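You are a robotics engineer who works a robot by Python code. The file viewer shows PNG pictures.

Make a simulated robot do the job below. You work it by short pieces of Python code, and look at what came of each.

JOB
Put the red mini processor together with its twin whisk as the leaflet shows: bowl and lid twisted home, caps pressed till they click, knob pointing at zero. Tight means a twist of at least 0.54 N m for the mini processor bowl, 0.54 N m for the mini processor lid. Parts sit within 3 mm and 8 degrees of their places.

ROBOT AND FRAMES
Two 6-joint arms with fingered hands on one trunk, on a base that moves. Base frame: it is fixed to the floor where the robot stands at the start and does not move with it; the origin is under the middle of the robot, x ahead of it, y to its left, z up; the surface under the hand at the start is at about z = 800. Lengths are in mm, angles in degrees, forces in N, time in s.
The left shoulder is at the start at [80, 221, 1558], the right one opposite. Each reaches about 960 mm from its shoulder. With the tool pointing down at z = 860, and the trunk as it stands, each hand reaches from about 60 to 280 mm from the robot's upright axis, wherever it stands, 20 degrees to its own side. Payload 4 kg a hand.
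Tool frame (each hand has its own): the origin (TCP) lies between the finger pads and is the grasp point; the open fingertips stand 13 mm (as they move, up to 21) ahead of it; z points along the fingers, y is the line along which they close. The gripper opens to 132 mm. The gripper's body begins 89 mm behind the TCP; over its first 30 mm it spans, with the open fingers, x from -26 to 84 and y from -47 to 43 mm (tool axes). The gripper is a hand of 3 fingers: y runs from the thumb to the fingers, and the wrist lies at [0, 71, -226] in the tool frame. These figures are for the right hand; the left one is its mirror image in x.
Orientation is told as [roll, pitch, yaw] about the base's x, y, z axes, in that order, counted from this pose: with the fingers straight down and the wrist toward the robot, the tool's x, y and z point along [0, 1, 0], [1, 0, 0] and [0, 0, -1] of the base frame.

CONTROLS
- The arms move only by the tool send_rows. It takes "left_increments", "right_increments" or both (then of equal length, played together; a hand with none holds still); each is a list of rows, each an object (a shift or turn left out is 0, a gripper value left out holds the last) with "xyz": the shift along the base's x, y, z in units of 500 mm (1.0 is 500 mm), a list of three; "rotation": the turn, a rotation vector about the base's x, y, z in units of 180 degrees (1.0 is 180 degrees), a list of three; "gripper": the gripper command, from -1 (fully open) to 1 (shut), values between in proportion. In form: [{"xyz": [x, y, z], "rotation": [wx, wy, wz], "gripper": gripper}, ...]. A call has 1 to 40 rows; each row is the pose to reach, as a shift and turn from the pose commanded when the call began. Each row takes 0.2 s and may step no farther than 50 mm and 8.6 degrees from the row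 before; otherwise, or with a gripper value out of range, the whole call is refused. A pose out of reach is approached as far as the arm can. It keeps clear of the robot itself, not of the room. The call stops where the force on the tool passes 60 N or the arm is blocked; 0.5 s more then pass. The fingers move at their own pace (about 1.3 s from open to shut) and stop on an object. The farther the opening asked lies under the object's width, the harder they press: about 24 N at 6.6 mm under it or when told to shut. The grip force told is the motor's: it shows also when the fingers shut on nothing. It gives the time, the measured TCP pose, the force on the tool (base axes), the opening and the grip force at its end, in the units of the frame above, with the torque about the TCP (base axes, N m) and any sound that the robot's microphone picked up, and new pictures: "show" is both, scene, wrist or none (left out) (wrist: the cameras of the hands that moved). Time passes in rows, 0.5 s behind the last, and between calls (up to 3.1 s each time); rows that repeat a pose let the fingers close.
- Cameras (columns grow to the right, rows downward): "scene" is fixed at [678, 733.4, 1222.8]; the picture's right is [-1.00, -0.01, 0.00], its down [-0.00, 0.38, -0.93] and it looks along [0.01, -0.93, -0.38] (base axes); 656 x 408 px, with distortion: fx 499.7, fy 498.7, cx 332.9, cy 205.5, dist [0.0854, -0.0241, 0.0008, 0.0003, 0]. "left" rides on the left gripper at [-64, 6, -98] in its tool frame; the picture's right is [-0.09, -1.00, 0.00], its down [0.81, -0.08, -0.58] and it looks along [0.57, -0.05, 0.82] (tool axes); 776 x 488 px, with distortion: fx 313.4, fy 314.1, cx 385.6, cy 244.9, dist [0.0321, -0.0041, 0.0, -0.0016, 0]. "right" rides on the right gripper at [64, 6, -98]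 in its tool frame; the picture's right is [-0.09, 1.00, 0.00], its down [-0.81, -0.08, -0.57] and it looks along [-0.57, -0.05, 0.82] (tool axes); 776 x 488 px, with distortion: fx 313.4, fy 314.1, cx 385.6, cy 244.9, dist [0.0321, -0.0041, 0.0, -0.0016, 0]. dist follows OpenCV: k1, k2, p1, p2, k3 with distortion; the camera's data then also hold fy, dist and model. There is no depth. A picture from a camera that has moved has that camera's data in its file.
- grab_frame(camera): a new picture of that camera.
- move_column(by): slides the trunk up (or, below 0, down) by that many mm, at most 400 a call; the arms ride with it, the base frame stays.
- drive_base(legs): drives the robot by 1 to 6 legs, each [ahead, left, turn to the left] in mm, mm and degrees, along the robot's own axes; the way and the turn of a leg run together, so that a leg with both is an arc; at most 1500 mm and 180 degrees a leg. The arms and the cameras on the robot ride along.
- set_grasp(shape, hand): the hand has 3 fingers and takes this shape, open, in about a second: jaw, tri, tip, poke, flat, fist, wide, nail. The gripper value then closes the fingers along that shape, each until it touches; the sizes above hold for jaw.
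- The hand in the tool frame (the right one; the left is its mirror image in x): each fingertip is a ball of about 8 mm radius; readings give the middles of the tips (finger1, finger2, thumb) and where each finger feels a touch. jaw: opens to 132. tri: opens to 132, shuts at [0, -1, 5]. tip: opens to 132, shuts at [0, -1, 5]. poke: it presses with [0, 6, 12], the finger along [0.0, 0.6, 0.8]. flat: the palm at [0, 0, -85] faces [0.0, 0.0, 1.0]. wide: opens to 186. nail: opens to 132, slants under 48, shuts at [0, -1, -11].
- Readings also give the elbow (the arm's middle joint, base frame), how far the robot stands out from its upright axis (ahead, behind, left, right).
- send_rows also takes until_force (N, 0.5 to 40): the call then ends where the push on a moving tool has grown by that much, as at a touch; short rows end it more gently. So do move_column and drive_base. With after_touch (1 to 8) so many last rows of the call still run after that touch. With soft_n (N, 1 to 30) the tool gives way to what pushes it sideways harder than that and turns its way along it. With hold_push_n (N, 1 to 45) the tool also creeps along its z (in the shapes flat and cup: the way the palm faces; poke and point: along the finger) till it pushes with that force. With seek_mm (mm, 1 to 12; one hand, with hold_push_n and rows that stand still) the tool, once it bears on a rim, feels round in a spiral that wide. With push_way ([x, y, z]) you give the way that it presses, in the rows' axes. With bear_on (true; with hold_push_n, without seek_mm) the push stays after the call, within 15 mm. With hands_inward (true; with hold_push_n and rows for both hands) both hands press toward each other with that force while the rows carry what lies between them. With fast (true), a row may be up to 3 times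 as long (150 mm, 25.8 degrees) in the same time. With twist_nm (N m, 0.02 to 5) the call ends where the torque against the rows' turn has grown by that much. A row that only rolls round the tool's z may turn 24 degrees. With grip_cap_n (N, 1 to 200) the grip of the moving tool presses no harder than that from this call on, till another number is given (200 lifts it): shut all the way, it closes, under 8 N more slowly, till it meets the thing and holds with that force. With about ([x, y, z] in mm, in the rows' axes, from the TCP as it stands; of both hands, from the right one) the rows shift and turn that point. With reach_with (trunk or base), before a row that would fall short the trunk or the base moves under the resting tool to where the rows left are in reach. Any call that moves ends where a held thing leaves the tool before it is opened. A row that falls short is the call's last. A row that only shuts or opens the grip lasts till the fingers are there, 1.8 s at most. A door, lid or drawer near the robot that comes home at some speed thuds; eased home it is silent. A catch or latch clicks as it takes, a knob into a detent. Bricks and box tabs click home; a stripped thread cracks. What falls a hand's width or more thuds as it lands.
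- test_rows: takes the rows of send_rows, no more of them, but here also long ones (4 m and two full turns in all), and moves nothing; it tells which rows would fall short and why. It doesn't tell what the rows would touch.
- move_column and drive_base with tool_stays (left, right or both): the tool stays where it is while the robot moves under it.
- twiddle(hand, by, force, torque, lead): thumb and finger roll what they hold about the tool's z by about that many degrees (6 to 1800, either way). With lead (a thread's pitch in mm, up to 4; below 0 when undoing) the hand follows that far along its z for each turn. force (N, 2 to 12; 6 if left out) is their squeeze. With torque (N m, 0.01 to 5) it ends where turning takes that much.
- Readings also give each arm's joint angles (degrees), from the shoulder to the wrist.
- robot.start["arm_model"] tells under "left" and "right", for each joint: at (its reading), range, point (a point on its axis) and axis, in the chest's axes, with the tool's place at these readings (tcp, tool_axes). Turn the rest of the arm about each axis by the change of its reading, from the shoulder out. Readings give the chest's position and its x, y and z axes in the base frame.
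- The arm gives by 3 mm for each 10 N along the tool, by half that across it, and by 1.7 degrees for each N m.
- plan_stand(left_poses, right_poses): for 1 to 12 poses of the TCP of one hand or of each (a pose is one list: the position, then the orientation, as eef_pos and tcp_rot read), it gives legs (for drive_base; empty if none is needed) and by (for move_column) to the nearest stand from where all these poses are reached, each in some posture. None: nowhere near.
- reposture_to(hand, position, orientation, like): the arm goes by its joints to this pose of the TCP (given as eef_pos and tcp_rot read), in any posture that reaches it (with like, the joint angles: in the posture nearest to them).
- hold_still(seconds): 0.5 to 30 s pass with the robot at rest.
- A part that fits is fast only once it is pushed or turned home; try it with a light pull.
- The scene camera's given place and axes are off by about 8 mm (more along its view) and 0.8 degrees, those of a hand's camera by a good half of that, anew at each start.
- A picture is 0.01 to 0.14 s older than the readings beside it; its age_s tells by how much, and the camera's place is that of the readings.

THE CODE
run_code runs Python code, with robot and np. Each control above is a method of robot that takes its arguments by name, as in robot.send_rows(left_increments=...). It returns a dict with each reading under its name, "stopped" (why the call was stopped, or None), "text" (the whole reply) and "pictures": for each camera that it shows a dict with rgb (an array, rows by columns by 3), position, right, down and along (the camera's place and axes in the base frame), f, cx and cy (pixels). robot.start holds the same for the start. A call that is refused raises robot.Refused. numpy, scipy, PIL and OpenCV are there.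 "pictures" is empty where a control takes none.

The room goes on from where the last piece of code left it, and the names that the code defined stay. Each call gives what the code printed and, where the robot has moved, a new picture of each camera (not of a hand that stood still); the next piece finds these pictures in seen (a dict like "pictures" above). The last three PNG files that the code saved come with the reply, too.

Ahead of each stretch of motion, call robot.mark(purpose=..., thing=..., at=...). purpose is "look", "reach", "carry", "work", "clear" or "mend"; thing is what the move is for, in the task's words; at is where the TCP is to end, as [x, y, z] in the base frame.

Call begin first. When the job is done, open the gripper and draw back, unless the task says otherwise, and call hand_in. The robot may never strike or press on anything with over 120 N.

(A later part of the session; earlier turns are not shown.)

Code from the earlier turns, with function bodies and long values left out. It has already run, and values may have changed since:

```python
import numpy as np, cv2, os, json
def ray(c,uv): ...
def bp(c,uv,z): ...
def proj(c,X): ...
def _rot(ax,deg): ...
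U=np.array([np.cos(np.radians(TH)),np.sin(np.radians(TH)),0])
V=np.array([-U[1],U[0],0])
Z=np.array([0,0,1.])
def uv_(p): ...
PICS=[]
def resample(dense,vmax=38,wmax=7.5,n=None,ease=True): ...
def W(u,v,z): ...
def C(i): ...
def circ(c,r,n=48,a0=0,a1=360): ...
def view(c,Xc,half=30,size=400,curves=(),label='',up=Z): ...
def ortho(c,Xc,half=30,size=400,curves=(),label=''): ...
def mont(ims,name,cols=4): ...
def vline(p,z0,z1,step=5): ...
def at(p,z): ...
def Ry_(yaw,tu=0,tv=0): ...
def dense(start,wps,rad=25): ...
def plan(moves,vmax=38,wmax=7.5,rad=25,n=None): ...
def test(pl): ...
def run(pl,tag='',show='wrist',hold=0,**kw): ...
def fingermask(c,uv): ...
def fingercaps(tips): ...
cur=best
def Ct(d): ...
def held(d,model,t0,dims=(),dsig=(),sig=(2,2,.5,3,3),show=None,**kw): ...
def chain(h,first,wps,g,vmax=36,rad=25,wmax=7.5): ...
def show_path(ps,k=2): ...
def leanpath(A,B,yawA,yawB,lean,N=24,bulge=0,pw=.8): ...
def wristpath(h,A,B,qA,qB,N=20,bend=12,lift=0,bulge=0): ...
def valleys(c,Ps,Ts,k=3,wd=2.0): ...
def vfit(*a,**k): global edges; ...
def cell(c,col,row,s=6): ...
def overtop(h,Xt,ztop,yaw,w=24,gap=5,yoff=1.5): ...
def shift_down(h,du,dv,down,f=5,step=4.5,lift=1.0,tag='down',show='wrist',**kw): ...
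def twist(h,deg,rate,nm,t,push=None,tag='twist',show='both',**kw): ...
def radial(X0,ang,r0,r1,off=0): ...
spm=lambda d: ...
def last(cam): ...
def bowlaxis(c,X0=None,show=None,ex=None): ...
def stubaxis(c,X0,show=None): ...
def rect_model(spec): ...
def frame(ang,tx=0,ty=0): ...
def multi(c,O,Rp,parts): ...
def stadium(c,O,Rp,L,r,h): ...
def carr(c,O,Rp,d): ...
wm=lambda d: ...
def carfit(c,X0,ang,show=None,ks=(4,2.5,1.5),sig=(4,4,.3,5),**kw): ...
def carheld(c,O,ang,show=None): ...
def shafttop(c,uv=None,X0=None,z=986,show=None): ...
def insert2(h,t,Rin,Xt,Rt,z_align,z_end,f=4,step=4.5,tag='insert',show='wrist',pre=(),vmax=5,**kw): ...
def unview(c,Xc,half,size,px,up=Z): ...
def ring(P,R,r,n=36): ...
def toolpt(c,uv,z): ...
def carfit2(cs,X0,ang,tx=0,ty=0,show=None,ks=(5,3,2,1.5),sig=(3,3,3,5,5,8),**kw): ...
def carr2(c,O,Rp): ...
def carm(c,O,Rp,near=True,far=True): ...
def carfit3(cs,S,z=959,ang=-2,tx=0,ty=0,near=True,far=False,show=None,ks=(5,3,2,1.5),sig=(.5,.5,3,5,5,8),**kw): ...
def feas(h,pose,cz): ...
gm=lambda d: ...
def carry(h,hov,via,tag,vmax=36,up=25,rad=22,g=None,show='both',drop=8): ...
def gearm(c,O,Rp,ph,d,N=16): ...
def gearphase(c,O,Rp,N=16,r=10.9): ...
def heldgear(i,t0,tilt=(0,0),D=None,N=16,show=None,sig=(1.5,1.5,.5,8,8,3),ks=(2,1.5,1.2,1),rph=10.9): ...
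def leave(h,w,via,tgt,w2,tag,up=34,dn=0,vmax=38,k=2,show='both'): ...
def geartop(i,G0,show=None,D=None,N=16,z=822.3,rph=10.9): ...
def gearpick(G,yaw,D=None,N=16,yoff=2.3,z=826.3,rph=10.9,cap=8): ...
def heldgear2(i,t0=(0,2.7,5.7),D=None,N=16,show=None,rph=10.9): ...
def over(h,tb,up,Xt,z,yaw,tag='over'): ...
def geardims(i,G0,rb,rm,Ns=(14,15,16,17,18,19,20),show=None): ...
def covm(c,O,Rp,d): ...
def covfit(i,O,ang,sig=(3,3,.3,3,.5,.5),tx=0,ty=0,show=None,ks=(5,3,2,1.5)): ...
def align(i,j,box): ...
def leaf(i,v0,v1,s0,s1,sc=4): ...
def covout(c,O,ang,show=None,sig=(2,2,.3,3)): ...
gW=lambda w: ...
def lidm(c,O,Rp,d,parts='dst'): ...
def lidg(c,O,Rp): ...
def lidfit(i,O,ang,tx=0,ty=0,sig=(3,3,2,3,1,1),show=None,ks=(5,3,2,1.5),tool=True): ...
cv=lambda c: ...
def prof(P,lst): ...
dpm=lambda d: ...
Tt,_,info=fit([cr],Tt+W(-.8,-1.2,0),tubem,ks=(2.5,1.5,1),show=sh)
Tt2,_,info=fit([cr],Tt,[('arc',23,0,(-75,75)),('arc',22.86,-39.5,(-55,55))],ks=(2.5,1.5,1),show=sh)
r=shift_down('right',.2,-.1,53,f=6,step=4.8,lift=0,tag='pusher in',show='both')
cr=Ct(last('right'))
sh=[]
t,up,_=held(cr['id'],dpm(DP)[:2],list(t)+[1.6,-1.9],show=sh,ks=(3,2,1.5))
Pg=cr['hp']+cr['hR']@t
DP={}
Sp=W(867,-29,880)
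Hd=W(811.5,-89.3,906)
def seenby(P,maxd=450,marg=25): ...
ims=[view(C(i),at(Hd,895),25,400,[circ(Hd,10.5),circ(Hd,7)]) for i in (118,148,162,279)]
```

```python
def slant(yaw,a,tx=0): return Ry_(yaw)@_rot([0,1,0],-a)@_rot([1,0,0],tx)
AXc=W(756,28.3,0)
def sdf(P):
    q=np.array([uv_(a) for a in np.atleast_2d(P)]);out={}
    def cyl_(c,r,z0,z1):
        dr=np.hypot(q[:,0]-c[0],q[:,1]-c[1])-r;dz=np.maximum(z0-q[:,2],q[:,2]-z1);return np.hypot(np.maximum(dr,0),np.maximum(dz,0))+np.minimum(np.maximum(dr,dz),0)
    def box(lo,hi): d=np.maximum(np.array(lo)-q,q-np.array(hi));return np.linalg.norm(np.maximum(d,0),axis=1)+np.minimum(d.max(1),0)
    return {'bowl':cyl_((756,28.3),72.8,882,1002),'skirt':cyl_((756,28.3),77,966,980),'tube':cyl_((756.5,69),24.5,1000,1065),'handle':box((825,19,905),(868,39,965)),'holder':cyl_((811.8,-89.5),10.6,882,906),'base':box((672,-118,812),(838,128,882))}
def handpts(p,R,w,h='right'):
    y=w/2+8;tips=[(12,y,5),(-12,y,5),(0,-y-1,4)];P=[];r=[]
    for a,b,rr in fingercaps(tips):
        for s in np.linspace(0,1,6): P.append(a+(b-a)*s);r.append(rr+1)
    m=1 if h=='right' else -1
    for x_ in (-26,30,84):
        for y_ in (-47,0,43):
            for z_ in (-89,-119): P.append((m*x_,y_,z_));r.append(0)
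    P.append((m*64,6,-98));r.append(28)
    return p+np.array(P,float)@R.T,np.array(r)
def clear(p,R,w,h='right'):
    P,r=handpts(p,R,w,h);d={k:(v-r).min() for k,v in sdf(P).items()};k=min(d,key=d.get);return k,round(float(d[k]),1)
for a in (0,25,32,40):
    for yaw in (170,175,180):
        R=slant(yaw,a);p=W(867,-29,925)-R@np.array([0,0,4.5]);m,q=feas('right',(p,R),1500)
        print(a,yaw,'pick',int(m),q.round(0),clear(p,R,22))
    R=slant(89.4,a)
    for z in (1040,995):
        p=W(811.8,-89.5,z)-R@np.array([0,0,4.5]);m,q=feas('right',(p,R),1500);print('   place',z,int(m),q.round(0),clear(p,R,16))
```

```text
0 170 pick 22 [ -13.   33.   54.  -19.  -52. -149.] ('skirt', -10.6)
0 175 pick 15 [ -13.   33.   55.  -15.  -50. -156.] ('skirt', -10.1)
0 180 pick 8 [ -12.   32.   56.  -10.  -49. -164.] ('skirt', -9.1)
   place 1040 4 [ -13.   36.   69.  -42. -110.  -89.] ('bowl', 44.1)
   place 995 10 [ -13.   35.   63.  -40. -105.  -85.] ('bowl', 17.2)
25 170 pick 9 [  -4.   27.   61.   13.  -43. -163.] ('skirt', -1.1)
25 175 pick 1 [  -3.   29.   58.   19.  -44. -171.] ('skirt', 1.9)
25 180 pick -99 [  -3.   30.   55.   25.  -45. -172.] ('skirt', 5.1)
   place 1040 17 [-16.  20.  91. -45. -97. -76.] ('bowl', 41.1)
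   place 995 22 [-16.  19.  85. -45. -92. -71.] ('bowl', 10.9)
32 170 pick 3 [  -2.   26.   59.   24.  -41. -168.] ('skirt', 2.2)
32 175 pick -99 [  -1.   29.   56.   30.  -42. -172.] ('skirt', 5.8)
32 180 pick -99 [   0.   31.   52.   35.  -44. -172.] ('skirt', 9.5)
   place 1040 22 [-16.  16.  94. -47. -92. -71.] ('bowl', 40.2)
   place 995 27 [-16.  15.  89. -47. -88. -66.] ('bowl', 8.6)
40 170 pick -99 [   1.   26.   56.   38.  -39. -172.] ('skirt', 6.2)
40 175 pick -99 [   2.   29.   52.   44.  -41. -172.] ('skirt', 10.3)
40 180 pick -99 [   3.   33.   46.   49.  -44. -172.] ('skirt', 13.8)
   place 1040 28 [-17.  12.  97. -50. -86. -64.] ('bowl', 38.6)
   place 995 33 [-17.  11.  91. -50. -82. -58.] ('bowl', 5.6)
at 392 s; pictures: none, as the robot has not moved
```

```python
for a in (28,32,36):
  for yaw in (162,166,170):
    for tx in (-6,0,6):
        R=slant(yaw,a,tx);p=W(867,-29,926)-R@np.array([0,0,4.5]);m,q=feas('right',(p,R),1500)
        print(a,yaw,tx,'pick',int(m),q.round(0),clear(p,R,18))
sh=[]
for i in (162,159,156):
    sh.append(ortho(C(i),at(Sp,937),25,400))
for i in (274,279):
    sh.append(ortho(C(i),at(Sp,937),25,400))
mont(sh,'a.png',5)
```

```text
28 162 -6 pick 16 [  -3.   29.   58.   13.  -46. -156.] ('skirt', 2.4)
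28 162 0 pick 21 [  -4.   25.   64.    7.  -42. -150.] ('skirt', -3.4)
28 162 6 pick 27 [  -6.   21.   68.    1.  -37. -144.] ('skirt', -8.9)
28 166 -6 pick 10 [  -3.   30.   56.   17.  -46. -162.] ('skirt', 4.4)
28 166 0 pick 14 [  -4.   26.   62.   13.  -42. -158.] ('skirt', -1.3)
28 166 6 pick 19 [  -5.   22.   67.    7.  -37. -152.] ('skirt', -6.7)
28 170 -6 pick 3 [  -2.   31.   54.   21.  -47. -168.] ('skirt', 6.6)
28 170 0 pick 7 [  -3.   27.   60.   18.  -42. -165.] ('skirt', 1.0)
28 170 6 pick 11 [  -4.   23.   65.   14.  -37. -161.] ('skirt', -4.4)
32 162 -6 pick 13 [  -2.   28.   58.   19.  -44. -159.] ('skirt', 3.8)
32 162 0 pick 18 [  -3.   24.   64.   13.  -39. -153.] ('skirt', -2.1)
32 162 6 pick 25 [  -5.   20.   68.    6.  -35. -147.] ('skirt', -7.6)
32 166 -6 pick 6 [  -1.   30.   56.   23.  -45. -165.] ('skirt', 6.2)
32 166 0 pick 11 [  -2.   25.   62.   19.  -40. -161.] ('skirt', 0.3)
32 166 6 pick 16 [  -4.   21.   66.   14.  -35. -156.] ('skirt', -5.2)
32 170 -6 pick 0 [  -1.   31.   53.   27.  -45. -172.] ('skirt', 8.7)
32 170 0 pick 3 [  -2.   26.   60.   24.  -41. -168.] ('skirt', 2.9)
32 170 6 pick 7 [  -3.   22.   65.   20.  -36. -164.] ('skirt', -2.6)
36 162 -6 pick 9 [  -0.   27.   57.   25.  -42. -162.] ('skirt', 5.3)
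36 162 0 pick 14 [  -2.   23.   63.   20.  -37. -157.] ('skirt', -0.6)
36 162 6 pick 21 [  -3.   20.   67.   13.  -32. -150.] ('skirt', -6.3)
36 166 -6 pick 2 [   0.   29.   55.   30.  -43. -169.] ('skirt', 8.0)
36 166 0 pick 7 [  -1.   25.   61.   26.  -39. -165.] ('skirt', 2.0)
36 166 6 pick 12 [  -2.   21.   66.   21.  -33. -160.] ('skirt', -3.7)
36 170 -6 pick -99 [   1.   31.   51.   34.  -44. -172.] ('skirt', 10.7)
36 170 0 pick 0 [  -0.   26.   58.   31.  -40. -172.] ('skirt', 4.9)
36 170 6 pick 3 [  -1.   22.   64.   27.  -35. -168.] ('skirt', -0.8)
at 392 s; pictures: a.png
```

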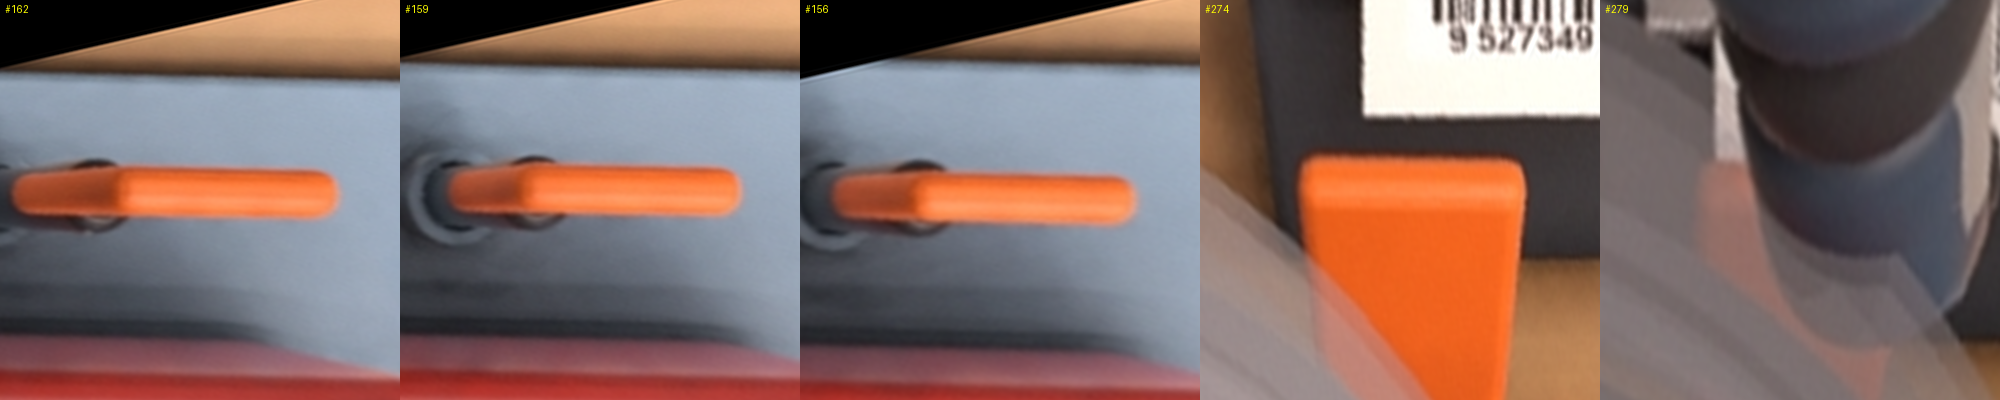

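```python
Rs=slant(168,30,-3.5);Bc=W(867.6,-30.7,925.5)
gs_=(Bc-Rs@np.array([0,0,4.5]),Rs);hv=(gs_[0]-Rs[:,2]*42,Rs)
p,R=cur('right');first=([(p+Z*.5,R),(p+Z*.5,R)],[gW(60)]*2,0.5)
ps,gs=chain('right',first,[(p+Z*28,R),(W(800,-5,1078),slant(150,8,-2)),(W(858,-66,1010),slant(165,26,-3.5)),hv],lambda n:[gW(60)]*3+[gW(24)]*(n-3),rad=20,vmax=34)
print([(tuple(uv_(a).round(0)),clear(a,b,40)[1]) for a,b in ps].__repr__().replace('np.float64','').replace('.0,',','))
pl={'right':(ps,gs)}
if test(pl):
    robot.mark(purpose='reach',thing='spatula',at=[float(a) for a in gs_[0]])
    r=run(pl,'hover spatula',show='both');print(r['right_fingertips'])
    cr=Ct(last('right'))
    def blade(O,Rp,L=14,T=3,H=45): 
        e=[]
        for a,b in [((-L,-T,0),(L,-T,0)),((-L,T,0),(L,T,0))]+[((sx*L,sy*T,0),(sx*L,sy*T,-H)) for sx in (1,-1) for sy in (1,-1)]: e.append(O+(np.array(a)+np.outer(np.linspace(0,1,12),np.array(b)-np.array(a)))@Rp.T)
        return np.vstack(e)
    Ob=at(Bc,938)
    mont([view(cr,Ob-Z*45,75,800,[blade(Ob,frame(88.7)),vline(Ob,812,892,10)]),view(C(last('scene')),Tt,60,500)],'a.png')
```

```text
[(((757.0), (67.0), (1053.0)), -5.8), (((757.0), (67.0), (1053.0)), -5.8), (((758.0), (66.0), (1069.0)), -6.2), (((771.0), (44.0), (1080.0)), 1.4), (((786.0), (18.0), (1079.0)), 2.5), (((802.0), (-6.0), (1074.0)), 23.8), (((819.0), (-25.0), (1057.0)), 39.2), (((835.0), (-41.0), (1038.0)), 21.9), (((851.0), (-58.0), (1018.0)), 21.3), (((861.0), (-61.0), (993.0)), 20.7), (((864.0), (-56.0), (975.0)), 17.9), (((866.0), (-54.0), (966.0)), 14.3)]
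right 12 margin 7 err 0.1 qend [   0.   27.   65.   21.  -51. -165.]
every row is in reach
  pic 292 scene hover spatula
  pic 293 right hover spatula
  right uvz [865.2 -56.1 966.1] rpy [-29.6  -3.2 169.7] F [-0.7  0.1 -0.6] T [0.   0.   0.01] w 25.0 g 0.0 q [   0.   27.   67.   20.  -52. -164.] cz 1499.5 t 396.0 stop: None
[[11.3, 20.3, 5.0], [-12.4, 20.2, 4.7], [0.2, -20.4, 4.2]]
at 396 s; pictures: scene, right, a.png
```

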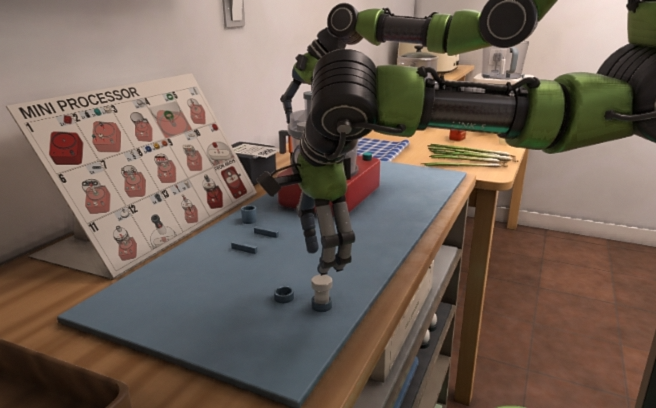

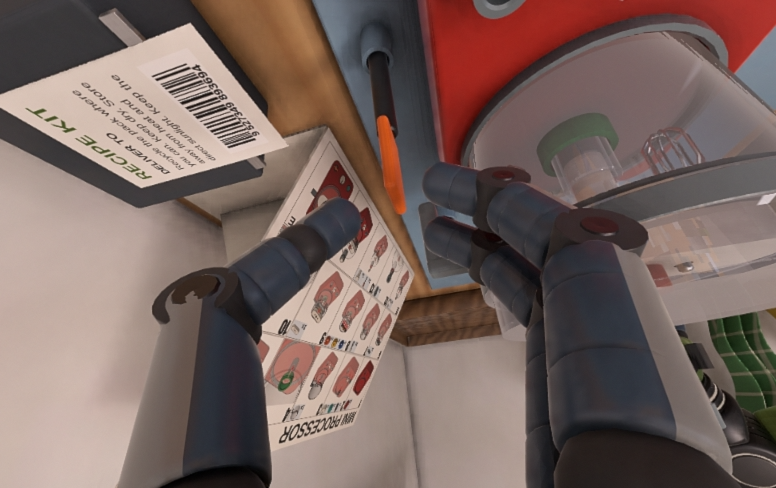

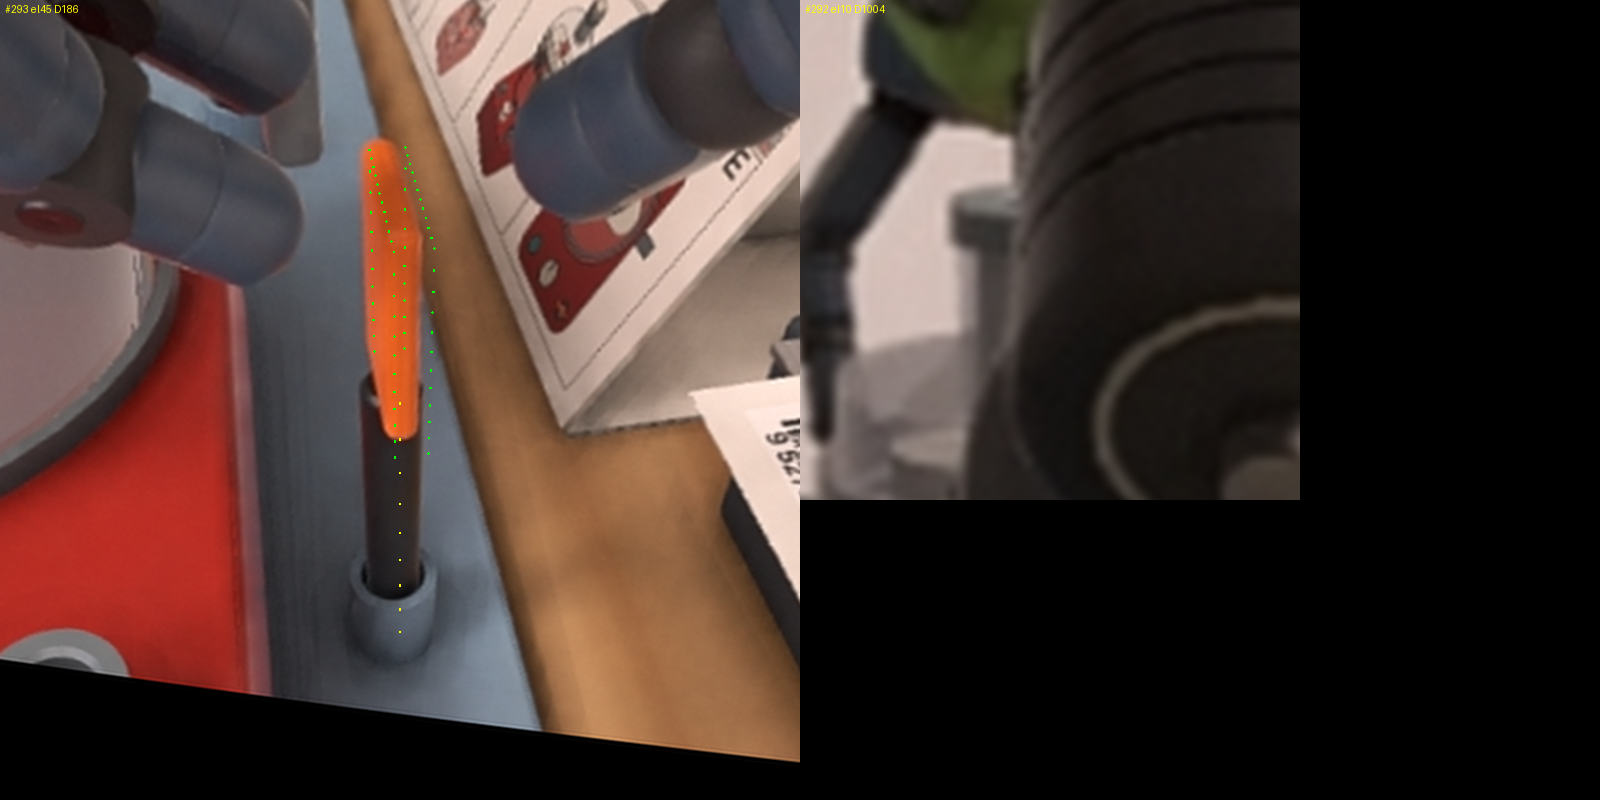

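```python
Rs=slant(168,30,-4.5);Bc=W(865.9,-30.8,927.0)
gs_=(Bc-Rs@np.array([0,.3,4.5]),Rs);print(clear(*gs_,19),feas('right',gs_,1500))
ps=resample(dense(cur('right'),[(gs_[0]-Rs[:,2]*28,Rs),gs_],6),5,3,ease=False);pl={'right':(ps,[gW(20)]*len(ps))}
if test(pl):
    r=run(pl,'at grasp',until_force=3);print(r['right_fingertips'],r.get('right_touch'))
    cr=Ct(last('right'));Ob=at(Bc,940)
    mont([view(cr,Ob-Z*22,45,800,[blade(Ob,frame(88.7),H=43),vline(Ob,812,892,10)])],'a.png')
```

```text
('skirt', 5.5) (np.float64(6.062347261436855), array([  -1.71,   29.21,   56.76,   21.35,  -44.92, -165.94]))
right 9 margin 6 err 0.1 qend [  -2.   29.   57.   21.  -45. -166.]
every row is in reach
  pic 294 right at grasp
  right uvz [865.5 -32.  930.5] rpy [-29.9  -3.7 170.1] F [ 0.  -0.8 -0.1] T [-0.03 -0.01  0.02] w 19.2 g 0.1 q [  -2.   28.   60.   21.  -46. -165.] cz 1499.5 t 398.3 stop: None
[[12.1, 17.8, 5.2], [-12.8, 18.1, 5.1], [0.9, -18.8, 4.0]] None
at 398 s; pictures: scene, right, a.png
```

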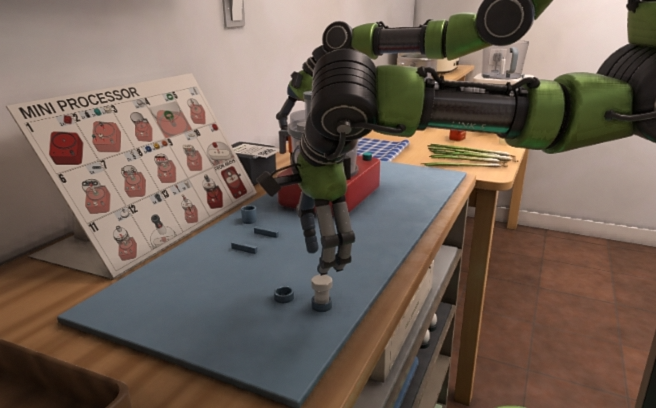

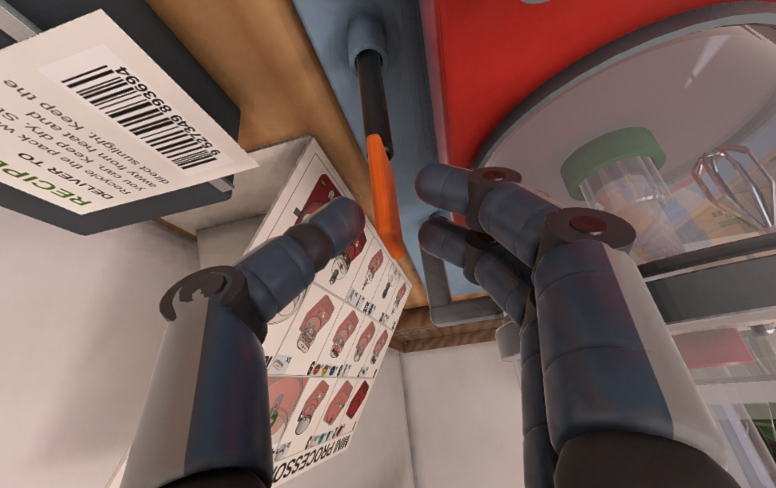

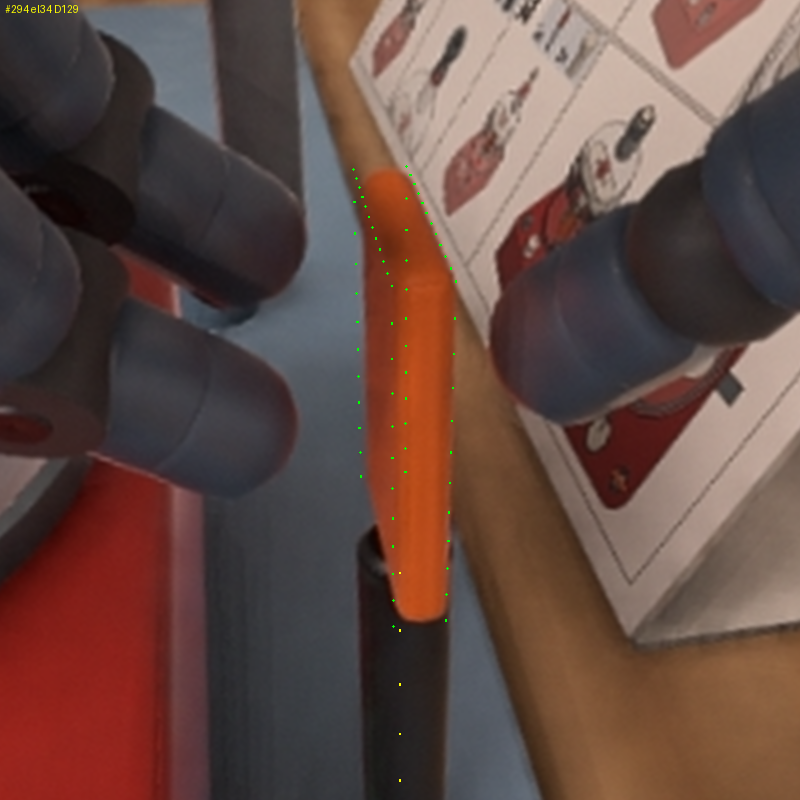

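```python
p,R=cr['hp'],cr['hR'];wdir=np.cross(R[:,1],Z);wdir/=np.linalg.norm(wdir)
mid=p+R@np.array([-.3,0,5.1]);e=(W(866.2,-30.8,927)-mid);print('along width',e@wdir,'across',e@R[:,1],'z',e[2],uv_(wdir))
p0,R0_=cur('right');p2=p0+wdir*(e@wdir)+R[:,1]*(e@R[:,1]-.3)
r=run({'right':([(p2,R0_)]*4,[None,None,1.,1.])},'grip',grip_cap_n=12);print(r['right_fingertips'],r.get('right_touch'))
cr=Ct(last('right'));mont([view(cr,Ob-Z*50,70,800,[vline(Ob,812,892,10)])],'a.png')
```

```text
along width -1.499354729771962 across -0.668526022439085 z 0.7933391427396828 [ 0.17  0.99 -0.  ]
  pic 295 right grip
  >> left_mean force: [0.15, -0.13, 0.2] | right_mean force: [0.09, 0.03, 0.17]
  right uvz [866.1 -33.2 930.7] rpy [-29.9  -3.6 170.1] F [-0.4 -0.2  0.3] T [0.03 0.01 0.01] w 1.9 g 11.8 q [  -2.   28.   59.   21.  -46. -165.] cz 1499.5 t 400.1 stop: None
[[11.1, 7.5, 4.7], [-11.9, 8.4, 4.9], [0.3, -9.8, 3.5]] [[10.5, 2.2, 4.6], [-12.1, 3.1, 5.1], [-0.5, -2.8, 3.5]]
at 400 s; pictures: scene, right, a.png
```

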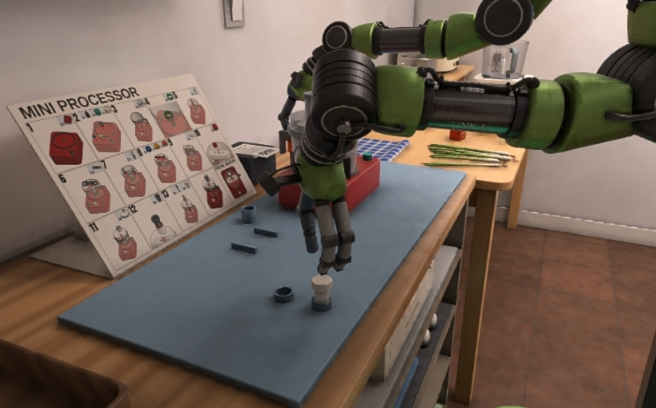

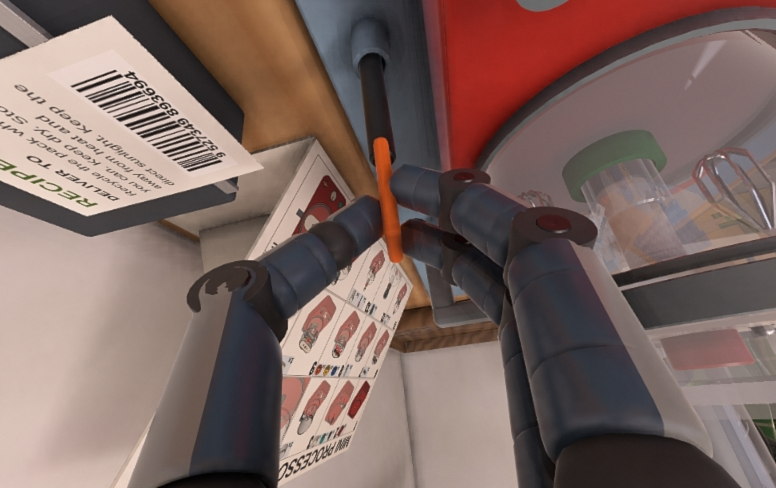

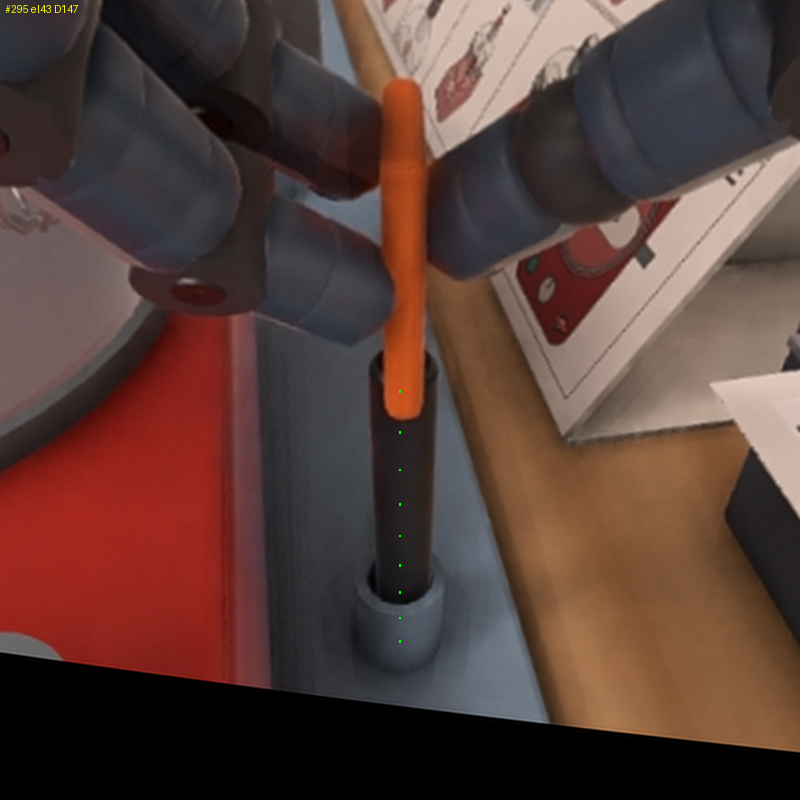

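```python
p,R=cr['hp'],cr['hR']
st_top=R.T@(W(866.3,-30.8,940)-p);st_bot=R.T@(W(866.0,-29.2,812.6)-p);print(st_top,st_bot)
def spframe(top,bot):
    az=(top-bot)/np.linalg.norm(top-bot);n=np.array([.025,1,0]);n=n-az*(n@az);n/=np.linalg.norm(n);return np.c_[np.cross(n,az),n,az]
Rin=spframe(st_top,st_bot);print(uv_(R@Rin[:,0]),uv_(R@Rin[:,1]))
Hd=W(811.8,-89.5,906)
def sppose(P,ang): Rh=frame(ang)@Rin.T;return (P-Rh@st_bot,Rh)
hov=sppose(at(Hd,919),-.6);p0,R0_=cur('right');a0=np.degrees(np.arctan2((R0_@Rin[:,0])@V,(R0_@Rin[:,0])@U));print(a0)
wl=[(p0+Z*45,R0_),sppose(W(864,-40,905),a0-8),sppose(W(848,-68,926),a0-40),hov]
pl=plan({'right':(wl,None)},vmax=28,rad=18)
for a,Ra in pl['right'][0]: print(uv_(a+Ra@st_bot).round(0),clear(a,Ra,6),{k:round(float(v[0]-6),0) for k,v in sdf(a+Ra@st_bot).items() if k in('base','holder')})
if test(pl):
    robot.mark(purpose='carry',thing='spatula',at=[float(a) for a in hov[0]-Z*37])
    r=run(pl,'spatula hover',show='both');print(r['right_fingertips'],r.get('right_touch'))
    cr=Ct(last('right'));p,R=cr['hp'],cr['hR'];Pb=p+R@st_bot;print(uv_(Pb))
    mont([view(cr,Pb+Z*45,85,800,[ring(Pb,R@Rin,5.75),circ(Hd,10.5),[p+R@st_top]]),view(cr,Pb-Z*8,25,800,[ring(Pb,R@Rin,5.75),circ(Hd,10.5),circ(Hd,7)])],'a.png')
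```

```text
[-6.75  0.82 -6.84] [ 55.42  -6.66 104.12]
[0.15 0.99 0.01] [-0.99  0.15  0.  ]
81.29307524392274
[866. -29. 825.] ('skirt', 10.2) {'holder': 84.0, 'base': 22.0}
[866. -30. 851.] ('bowl', 15.2) {'holder': 71.0, 'base': 22.0}
[865. -33. 876.] ('bowl', 21.7) {'holder': 61.0, 'base': 21.0}
[864. -40. 899.] ('bowl', 34.1) {'holder': 55.0, 'base': 25.0}
[860. -46. 909.] ('bowl', 39.4) {'holder': 49.0, 'base': 29.0}
[857. -52. 914.] ('bowl', 41.6) {'holder': 43.0, 'base': 31.0}
[854. -58. 919.] ('bowl', 44.0) {'holder': 38.0, 'base': 34.0}
[850. -64. 922.] ('bowl', 46.4) {'holder': 33.0, 'base': 36.0}
[846. -69. 924.] ('bowl', 47.2) {'holder': 29.0, 'base': 37.0}
[840. -72. 924.] ('bowl', 46.2) {'holder': 23.0, 'base': 37.0}
[835. -76. 923.] ('bowl', 44.3) {'holder': 18.0, 'base': 35.0}
[829. -79. 922.] ('bowl', 42.6) {'holder': 13.0, 'base': 34.0}
[823. -83. 921.] ('bowl', 41.3) {'holder': 9.0, 'base': 33.0}
[817. -86. 920.] ('bowl', 40.3) {'holder': 8.0, 'base': 32.0}
[814. -88. 919.] ('bowl', 39.8) {'holder': 7.0, 'base': 31.0}
[812. -90. 919.] ('bowl', 39.6) {'holder': 7.0, 'base': 31.0}
right 16 margin 8 err 0.1 qend [-15.  17.  93. -43. -94. -71.]
every row is in reach
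  pic 296 scene spatula hover
  pic 297 right spatula hover
  right uvz [ 809.4  -89.6 1037.7] rpy [-29.7  -3.4  88.1] F [0.1 0.4 0.2] T [-0.01 -0.03 -0.01] w 1.8 g 12.1 q [-15.  16.  95. -44. -94. -71.] cz 1499.5 t 403.8 stop: None
[[11.1, 7.5, 4.7], [-11.9, 8.4, 4.9], [0.3, -9.8, 3.5]] [[11.1, 1.2, 5.3], [-12.1, 3.4, 4.7], [0.7, -3.1, 4.0]]
[812.91 -89.29 919.64]
at 404 s; pictures: scene, right, a.png
```

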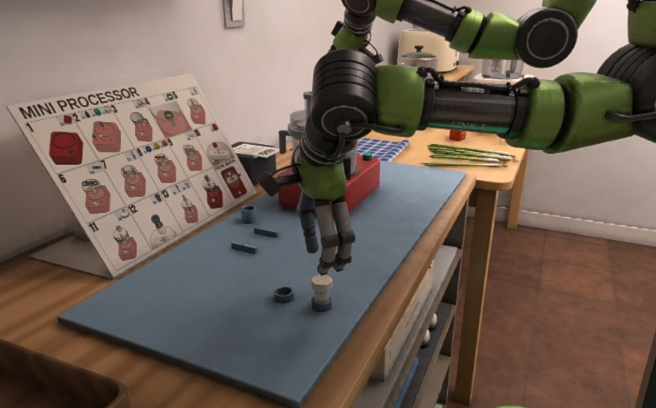

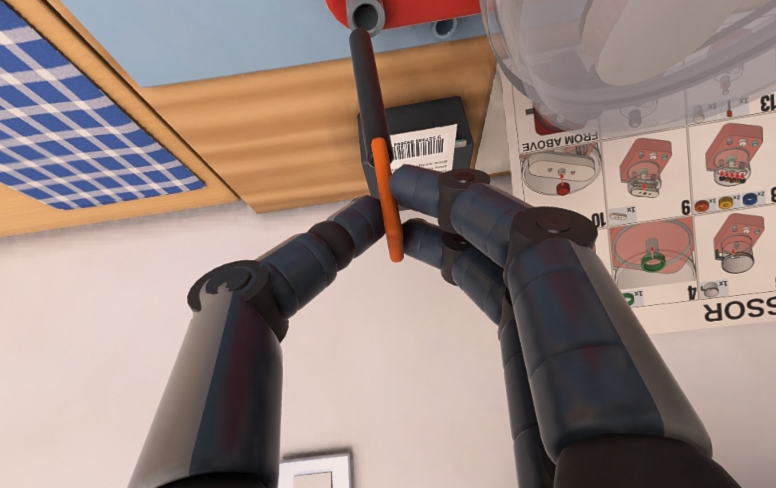

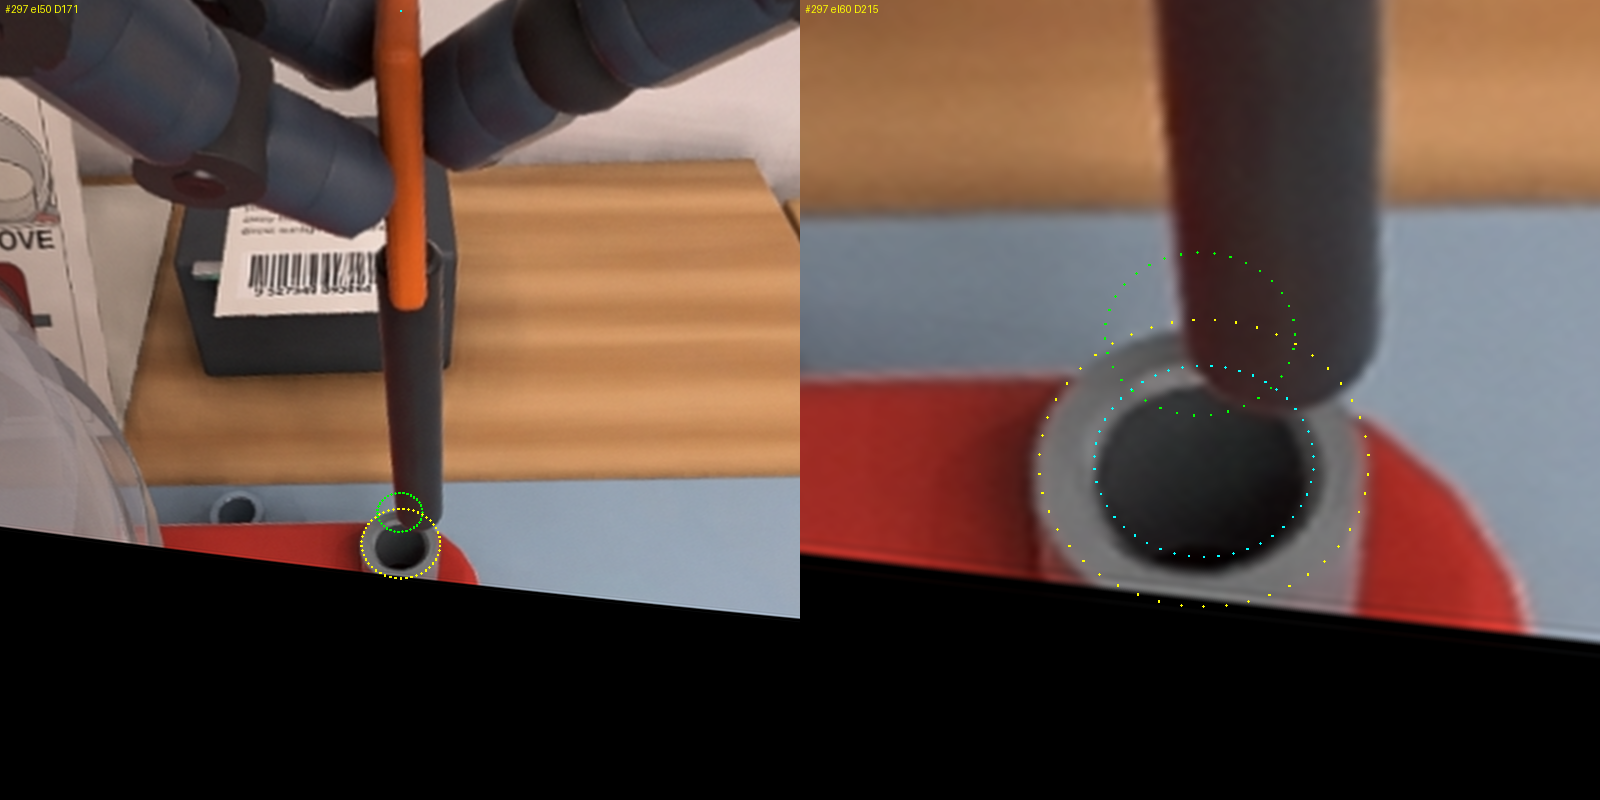

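```python
def onsphere(c,uv,cen,L):
    d=c['hR'].T@ray(c,uv);o=c['hR'].T@(c['position']-c['hp'])-cen;b=o@d;s=-b+np.sqrt(b*b-(o@o-L*L));return o+cen+d*s
Lsp=np.linalg.norm(st_top-st_bot);gc=st_top+(st_bot-st_top)*13/Lsp;gc[1]=-.2
nb=onsphere(cr,unview(cr,Pb-Z*8,25,800,(482,333)),gc,Lsp-13);print(nb,uv_(p+R@nb))
st_bot=nb;st_top=gc+(gc-nb)*13/(Lsp-13);Rin=spframe(st_top,st_bot)
Hq=bp(cr,unview(cr,Pb-Z*8,25,800,(400,476)),906);print(uv_(Hq))
a=sppose(at(Hq,909.5),-.6);ps=resample(dense(cur('right'),[(a[0]+Z*6,a[1]),a],4),5,3,ease=False)
r=run({'right':(ps,[None]*len(ps))},'over holder',until_force=3);print(r['right_fingertips'],r.get('right_touch'))
cr=Ct(last('right'));p,R=cr['hp'],cr['hR'];Pb=p+R@st_bot;print(uv_(Pb))
mont([view(cr,Pb+Z*45,85,800,[ring(Pb,R@Rin,5.75),[p+R@st_top]]),view(cr,Pb-Z*2,20,800,[ring(Pb,R@Rin,5.6),circ(Hq,10.5),circ(Hq,7)])],'a.png')
```

```text
[ 55.3  -11.6  103.76] [812.66 -94.25 919.71]
[810.62 -89.2  906.  ]
  pic 298 right over holder
  right uvz [ 806.6  -89.3 1027.5] rpy [-29.1  -5.4  88. ] F [-0.8  0.6 -0.8] T [ 0.   -0.01  0.  ] w 2.2 g 12.0 q [-14.  16.  94. -41. -94. -70.] cz 1499.5 t 405.0 stop: None
[[11.6, 7.2, 5.3], [-11.9, 8.4, 4.9], [0.3, -9.8, 3.5]] [[11.5, 2.2, 4.4], [-12.2, 3.3, 5.6], [0.1, -3.4, 3.6]]
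[808.84 -89.79 909.33]
at 405 s; pictures: scene, right, a.png
```

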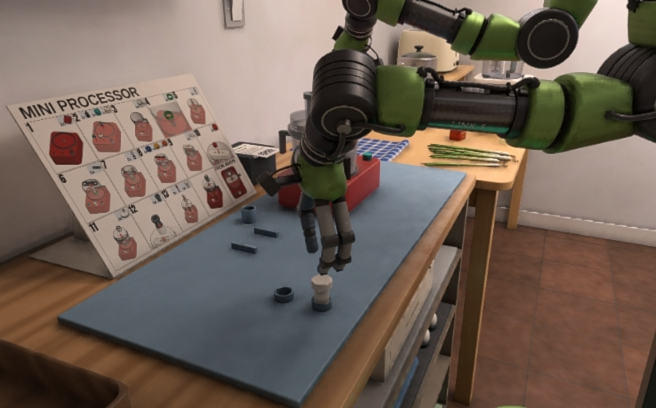

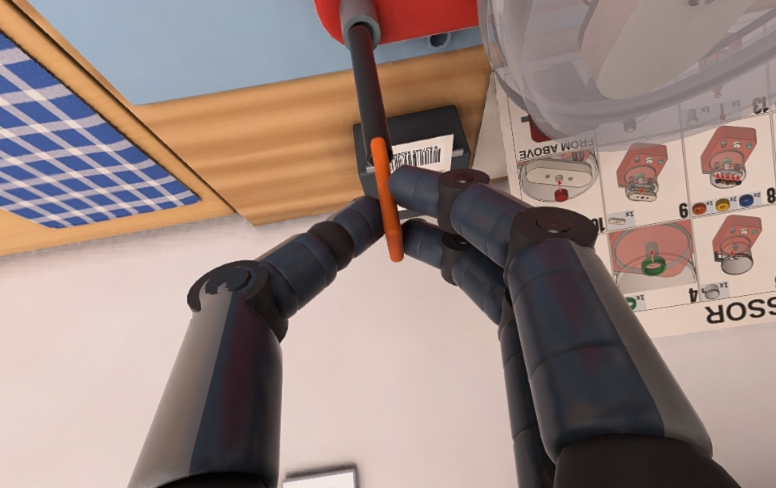

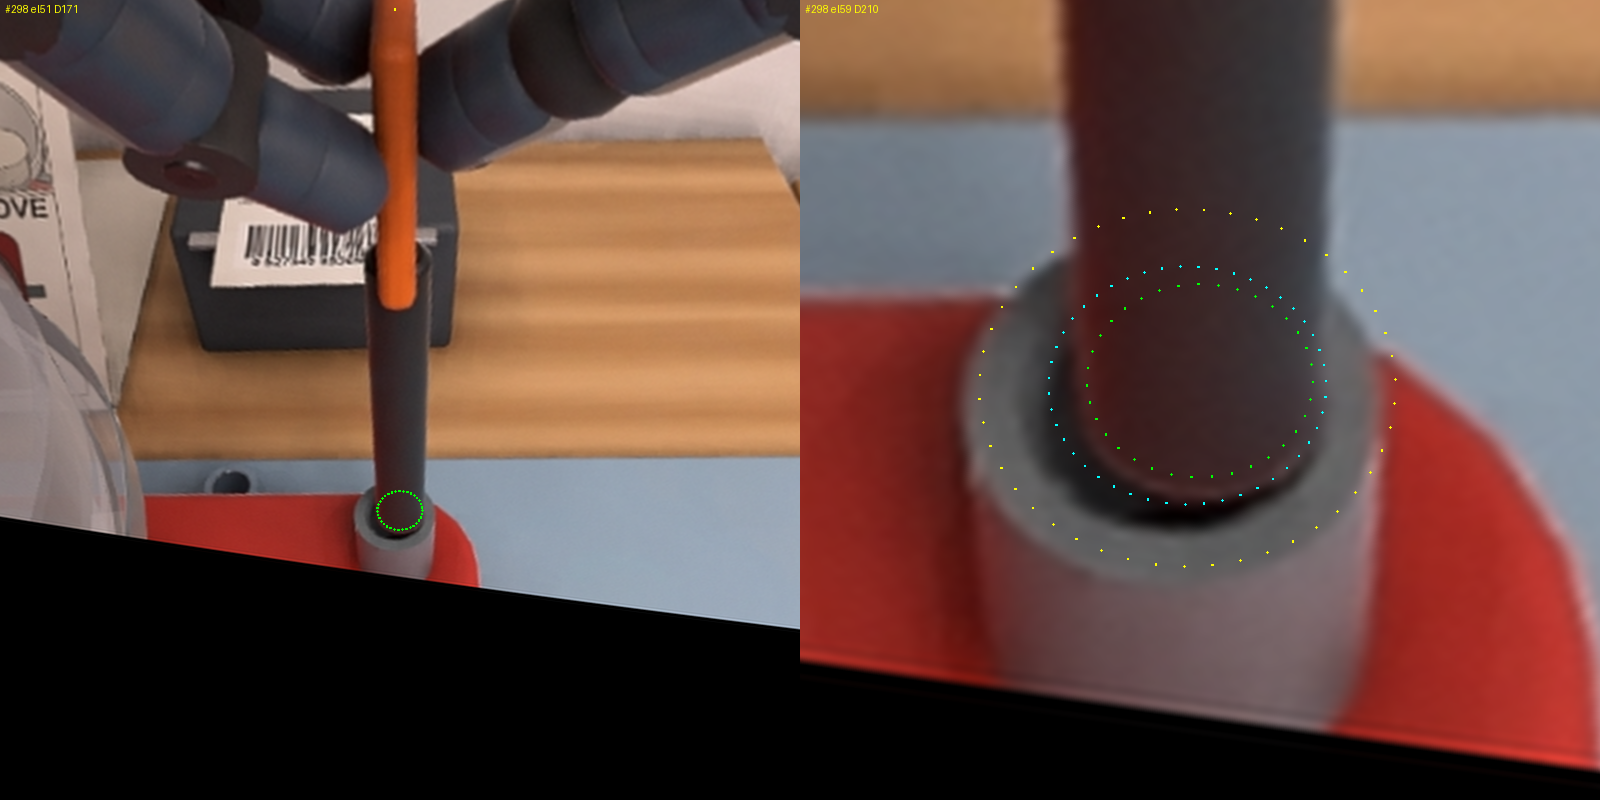

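```python
r=shift_down('right',1.3,1.4,32,f=4,step=4,lift=.3,tag='spatula in',show='both');print(r['right_fingertips'],r.get('right_touch'))
cr=Ct(last('right'));p,R=cr['hp'],cr['hR'];Pb=p+R@st_bot;print(uv_(Pb),clear(p,R,14))
mont([view(cr,Pb+Z*55,85,800,[[p+R@st_top]]),view(cr,Hq-Z*8,25,800,[circ(Hq,10.5)])],'a.png')
```

```text
pic 299 scene spatula in
  pic 300 right spatula in
  right uvz [809.4 -87.8 999.9] rpy [-29.2  -5.4  88. ] F [-0.6 -0.5  1.1] T [ 0.04  0.01 -0.03] w 2.2 g 12.4 q [-14.  16.  90. -41. -90. -68.] cz 1499.4 t 408.0 stop: stopped in row 11 (right hand): the force on the tool changed by as much as was asked; the commanded pose now lies on the row's line, as far along as the tool got
[[11.6, 7.2, 5.3], [-11.9, 8.4, 4.9], [0.0, -10.0, 3.7]] [[11.7, 1.9, 5.4], [-11.8, 3.1, 4.4], [0.0, -2.4, 4.2]]
[811.66 -88.46 881.76] ('bowl', 11.8)
at 408 s; pictures: scene, right, a.png
```

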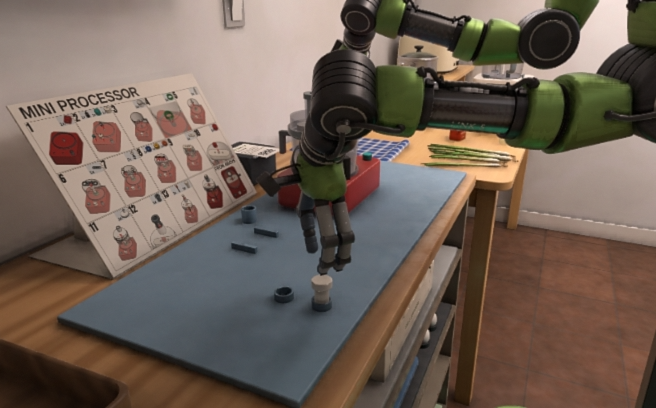

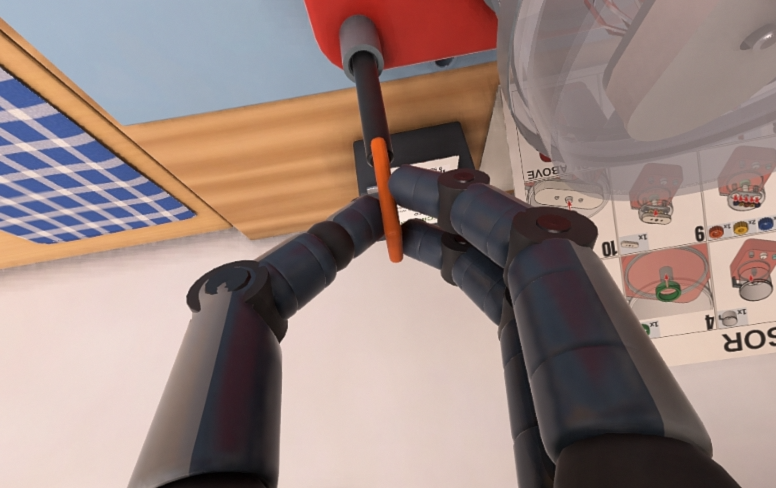

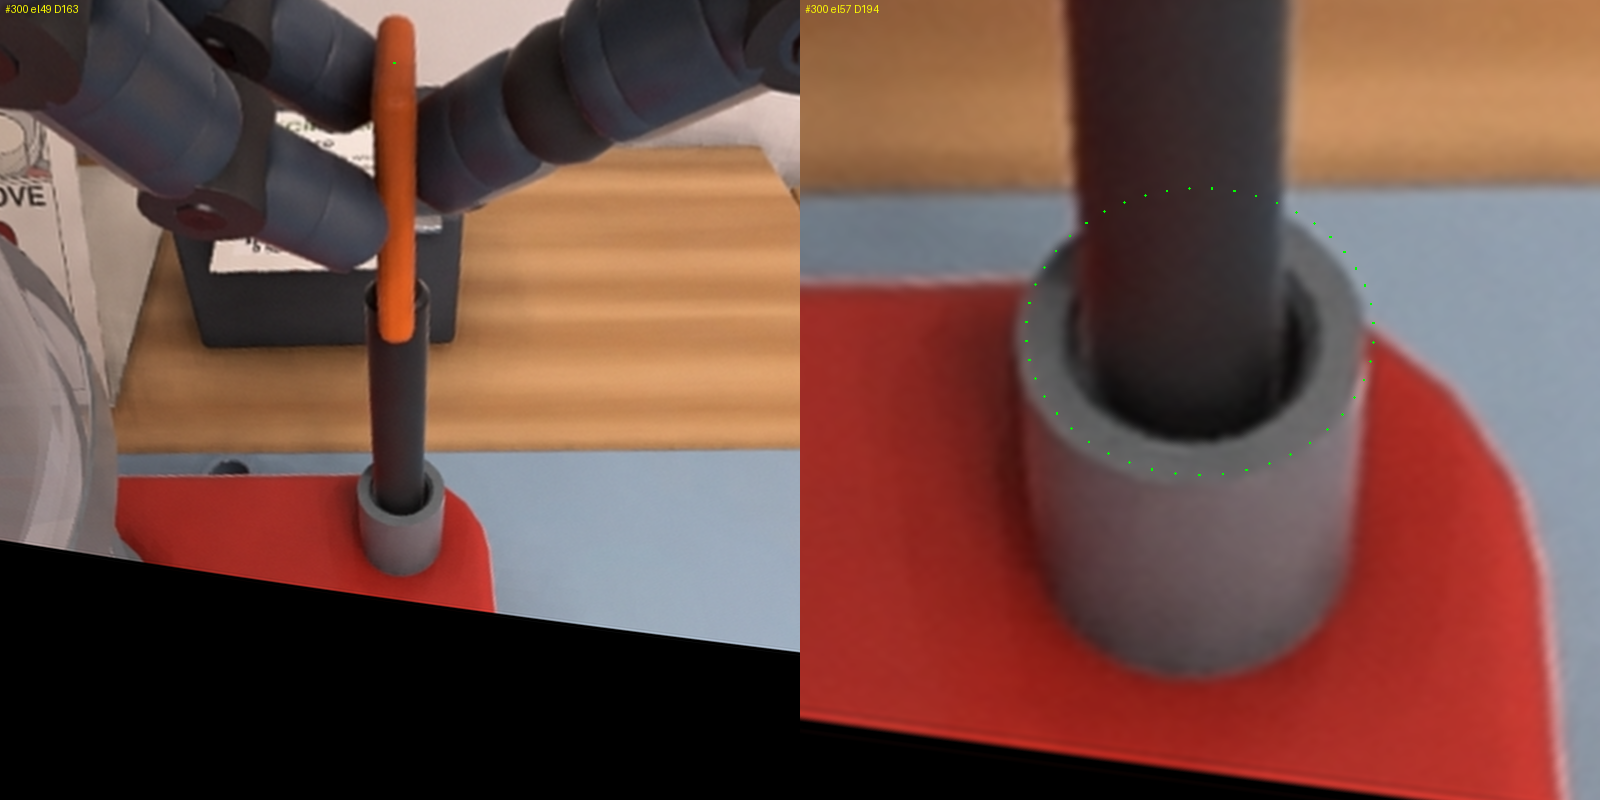

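```python
p,R=cur('right')
ps=[(p,R)]*2+[(p-R[:,2]*d_,R) for d_ in (6,20,38,48)]
robot.mark(purpose='clear',thing='spatula',at=[float(a) for a in ps[-1][0]])
r=run({'right':(ps,[gW(20)]*len(ps))},'spatula let go');print(r['right_fingertips'])
cr=Ct(last('right'));Hq=W(811.5,-89,906);Ob=at(Hq,1009.4)
mont([view(cr,at(Hq,950),85,900,[blade(Ob,frame(-.6),H=43),circ(Hq,10.5),vline(Hq,906,966,10)])],'a.png')
```

```text
pic 301 right spatula let go
  right uvz [ 786.2  -91.7 1040. ] rpy [-29.1  -5.3  88. ] F [0.6 0.1 0.6] T [ 0.   -0.01 -0.03] w 20.3 g 0.1 q [-15.  13. 100. -42. -96. -72.] cz 1499.5 t 410.7 stop: None
[[11.6, 18.6, 5.2], [-12.4, 17.7, 4.3], [0.0, -18.7, 4.0]]
at 411 s; pictures: scene, right, a.png
```

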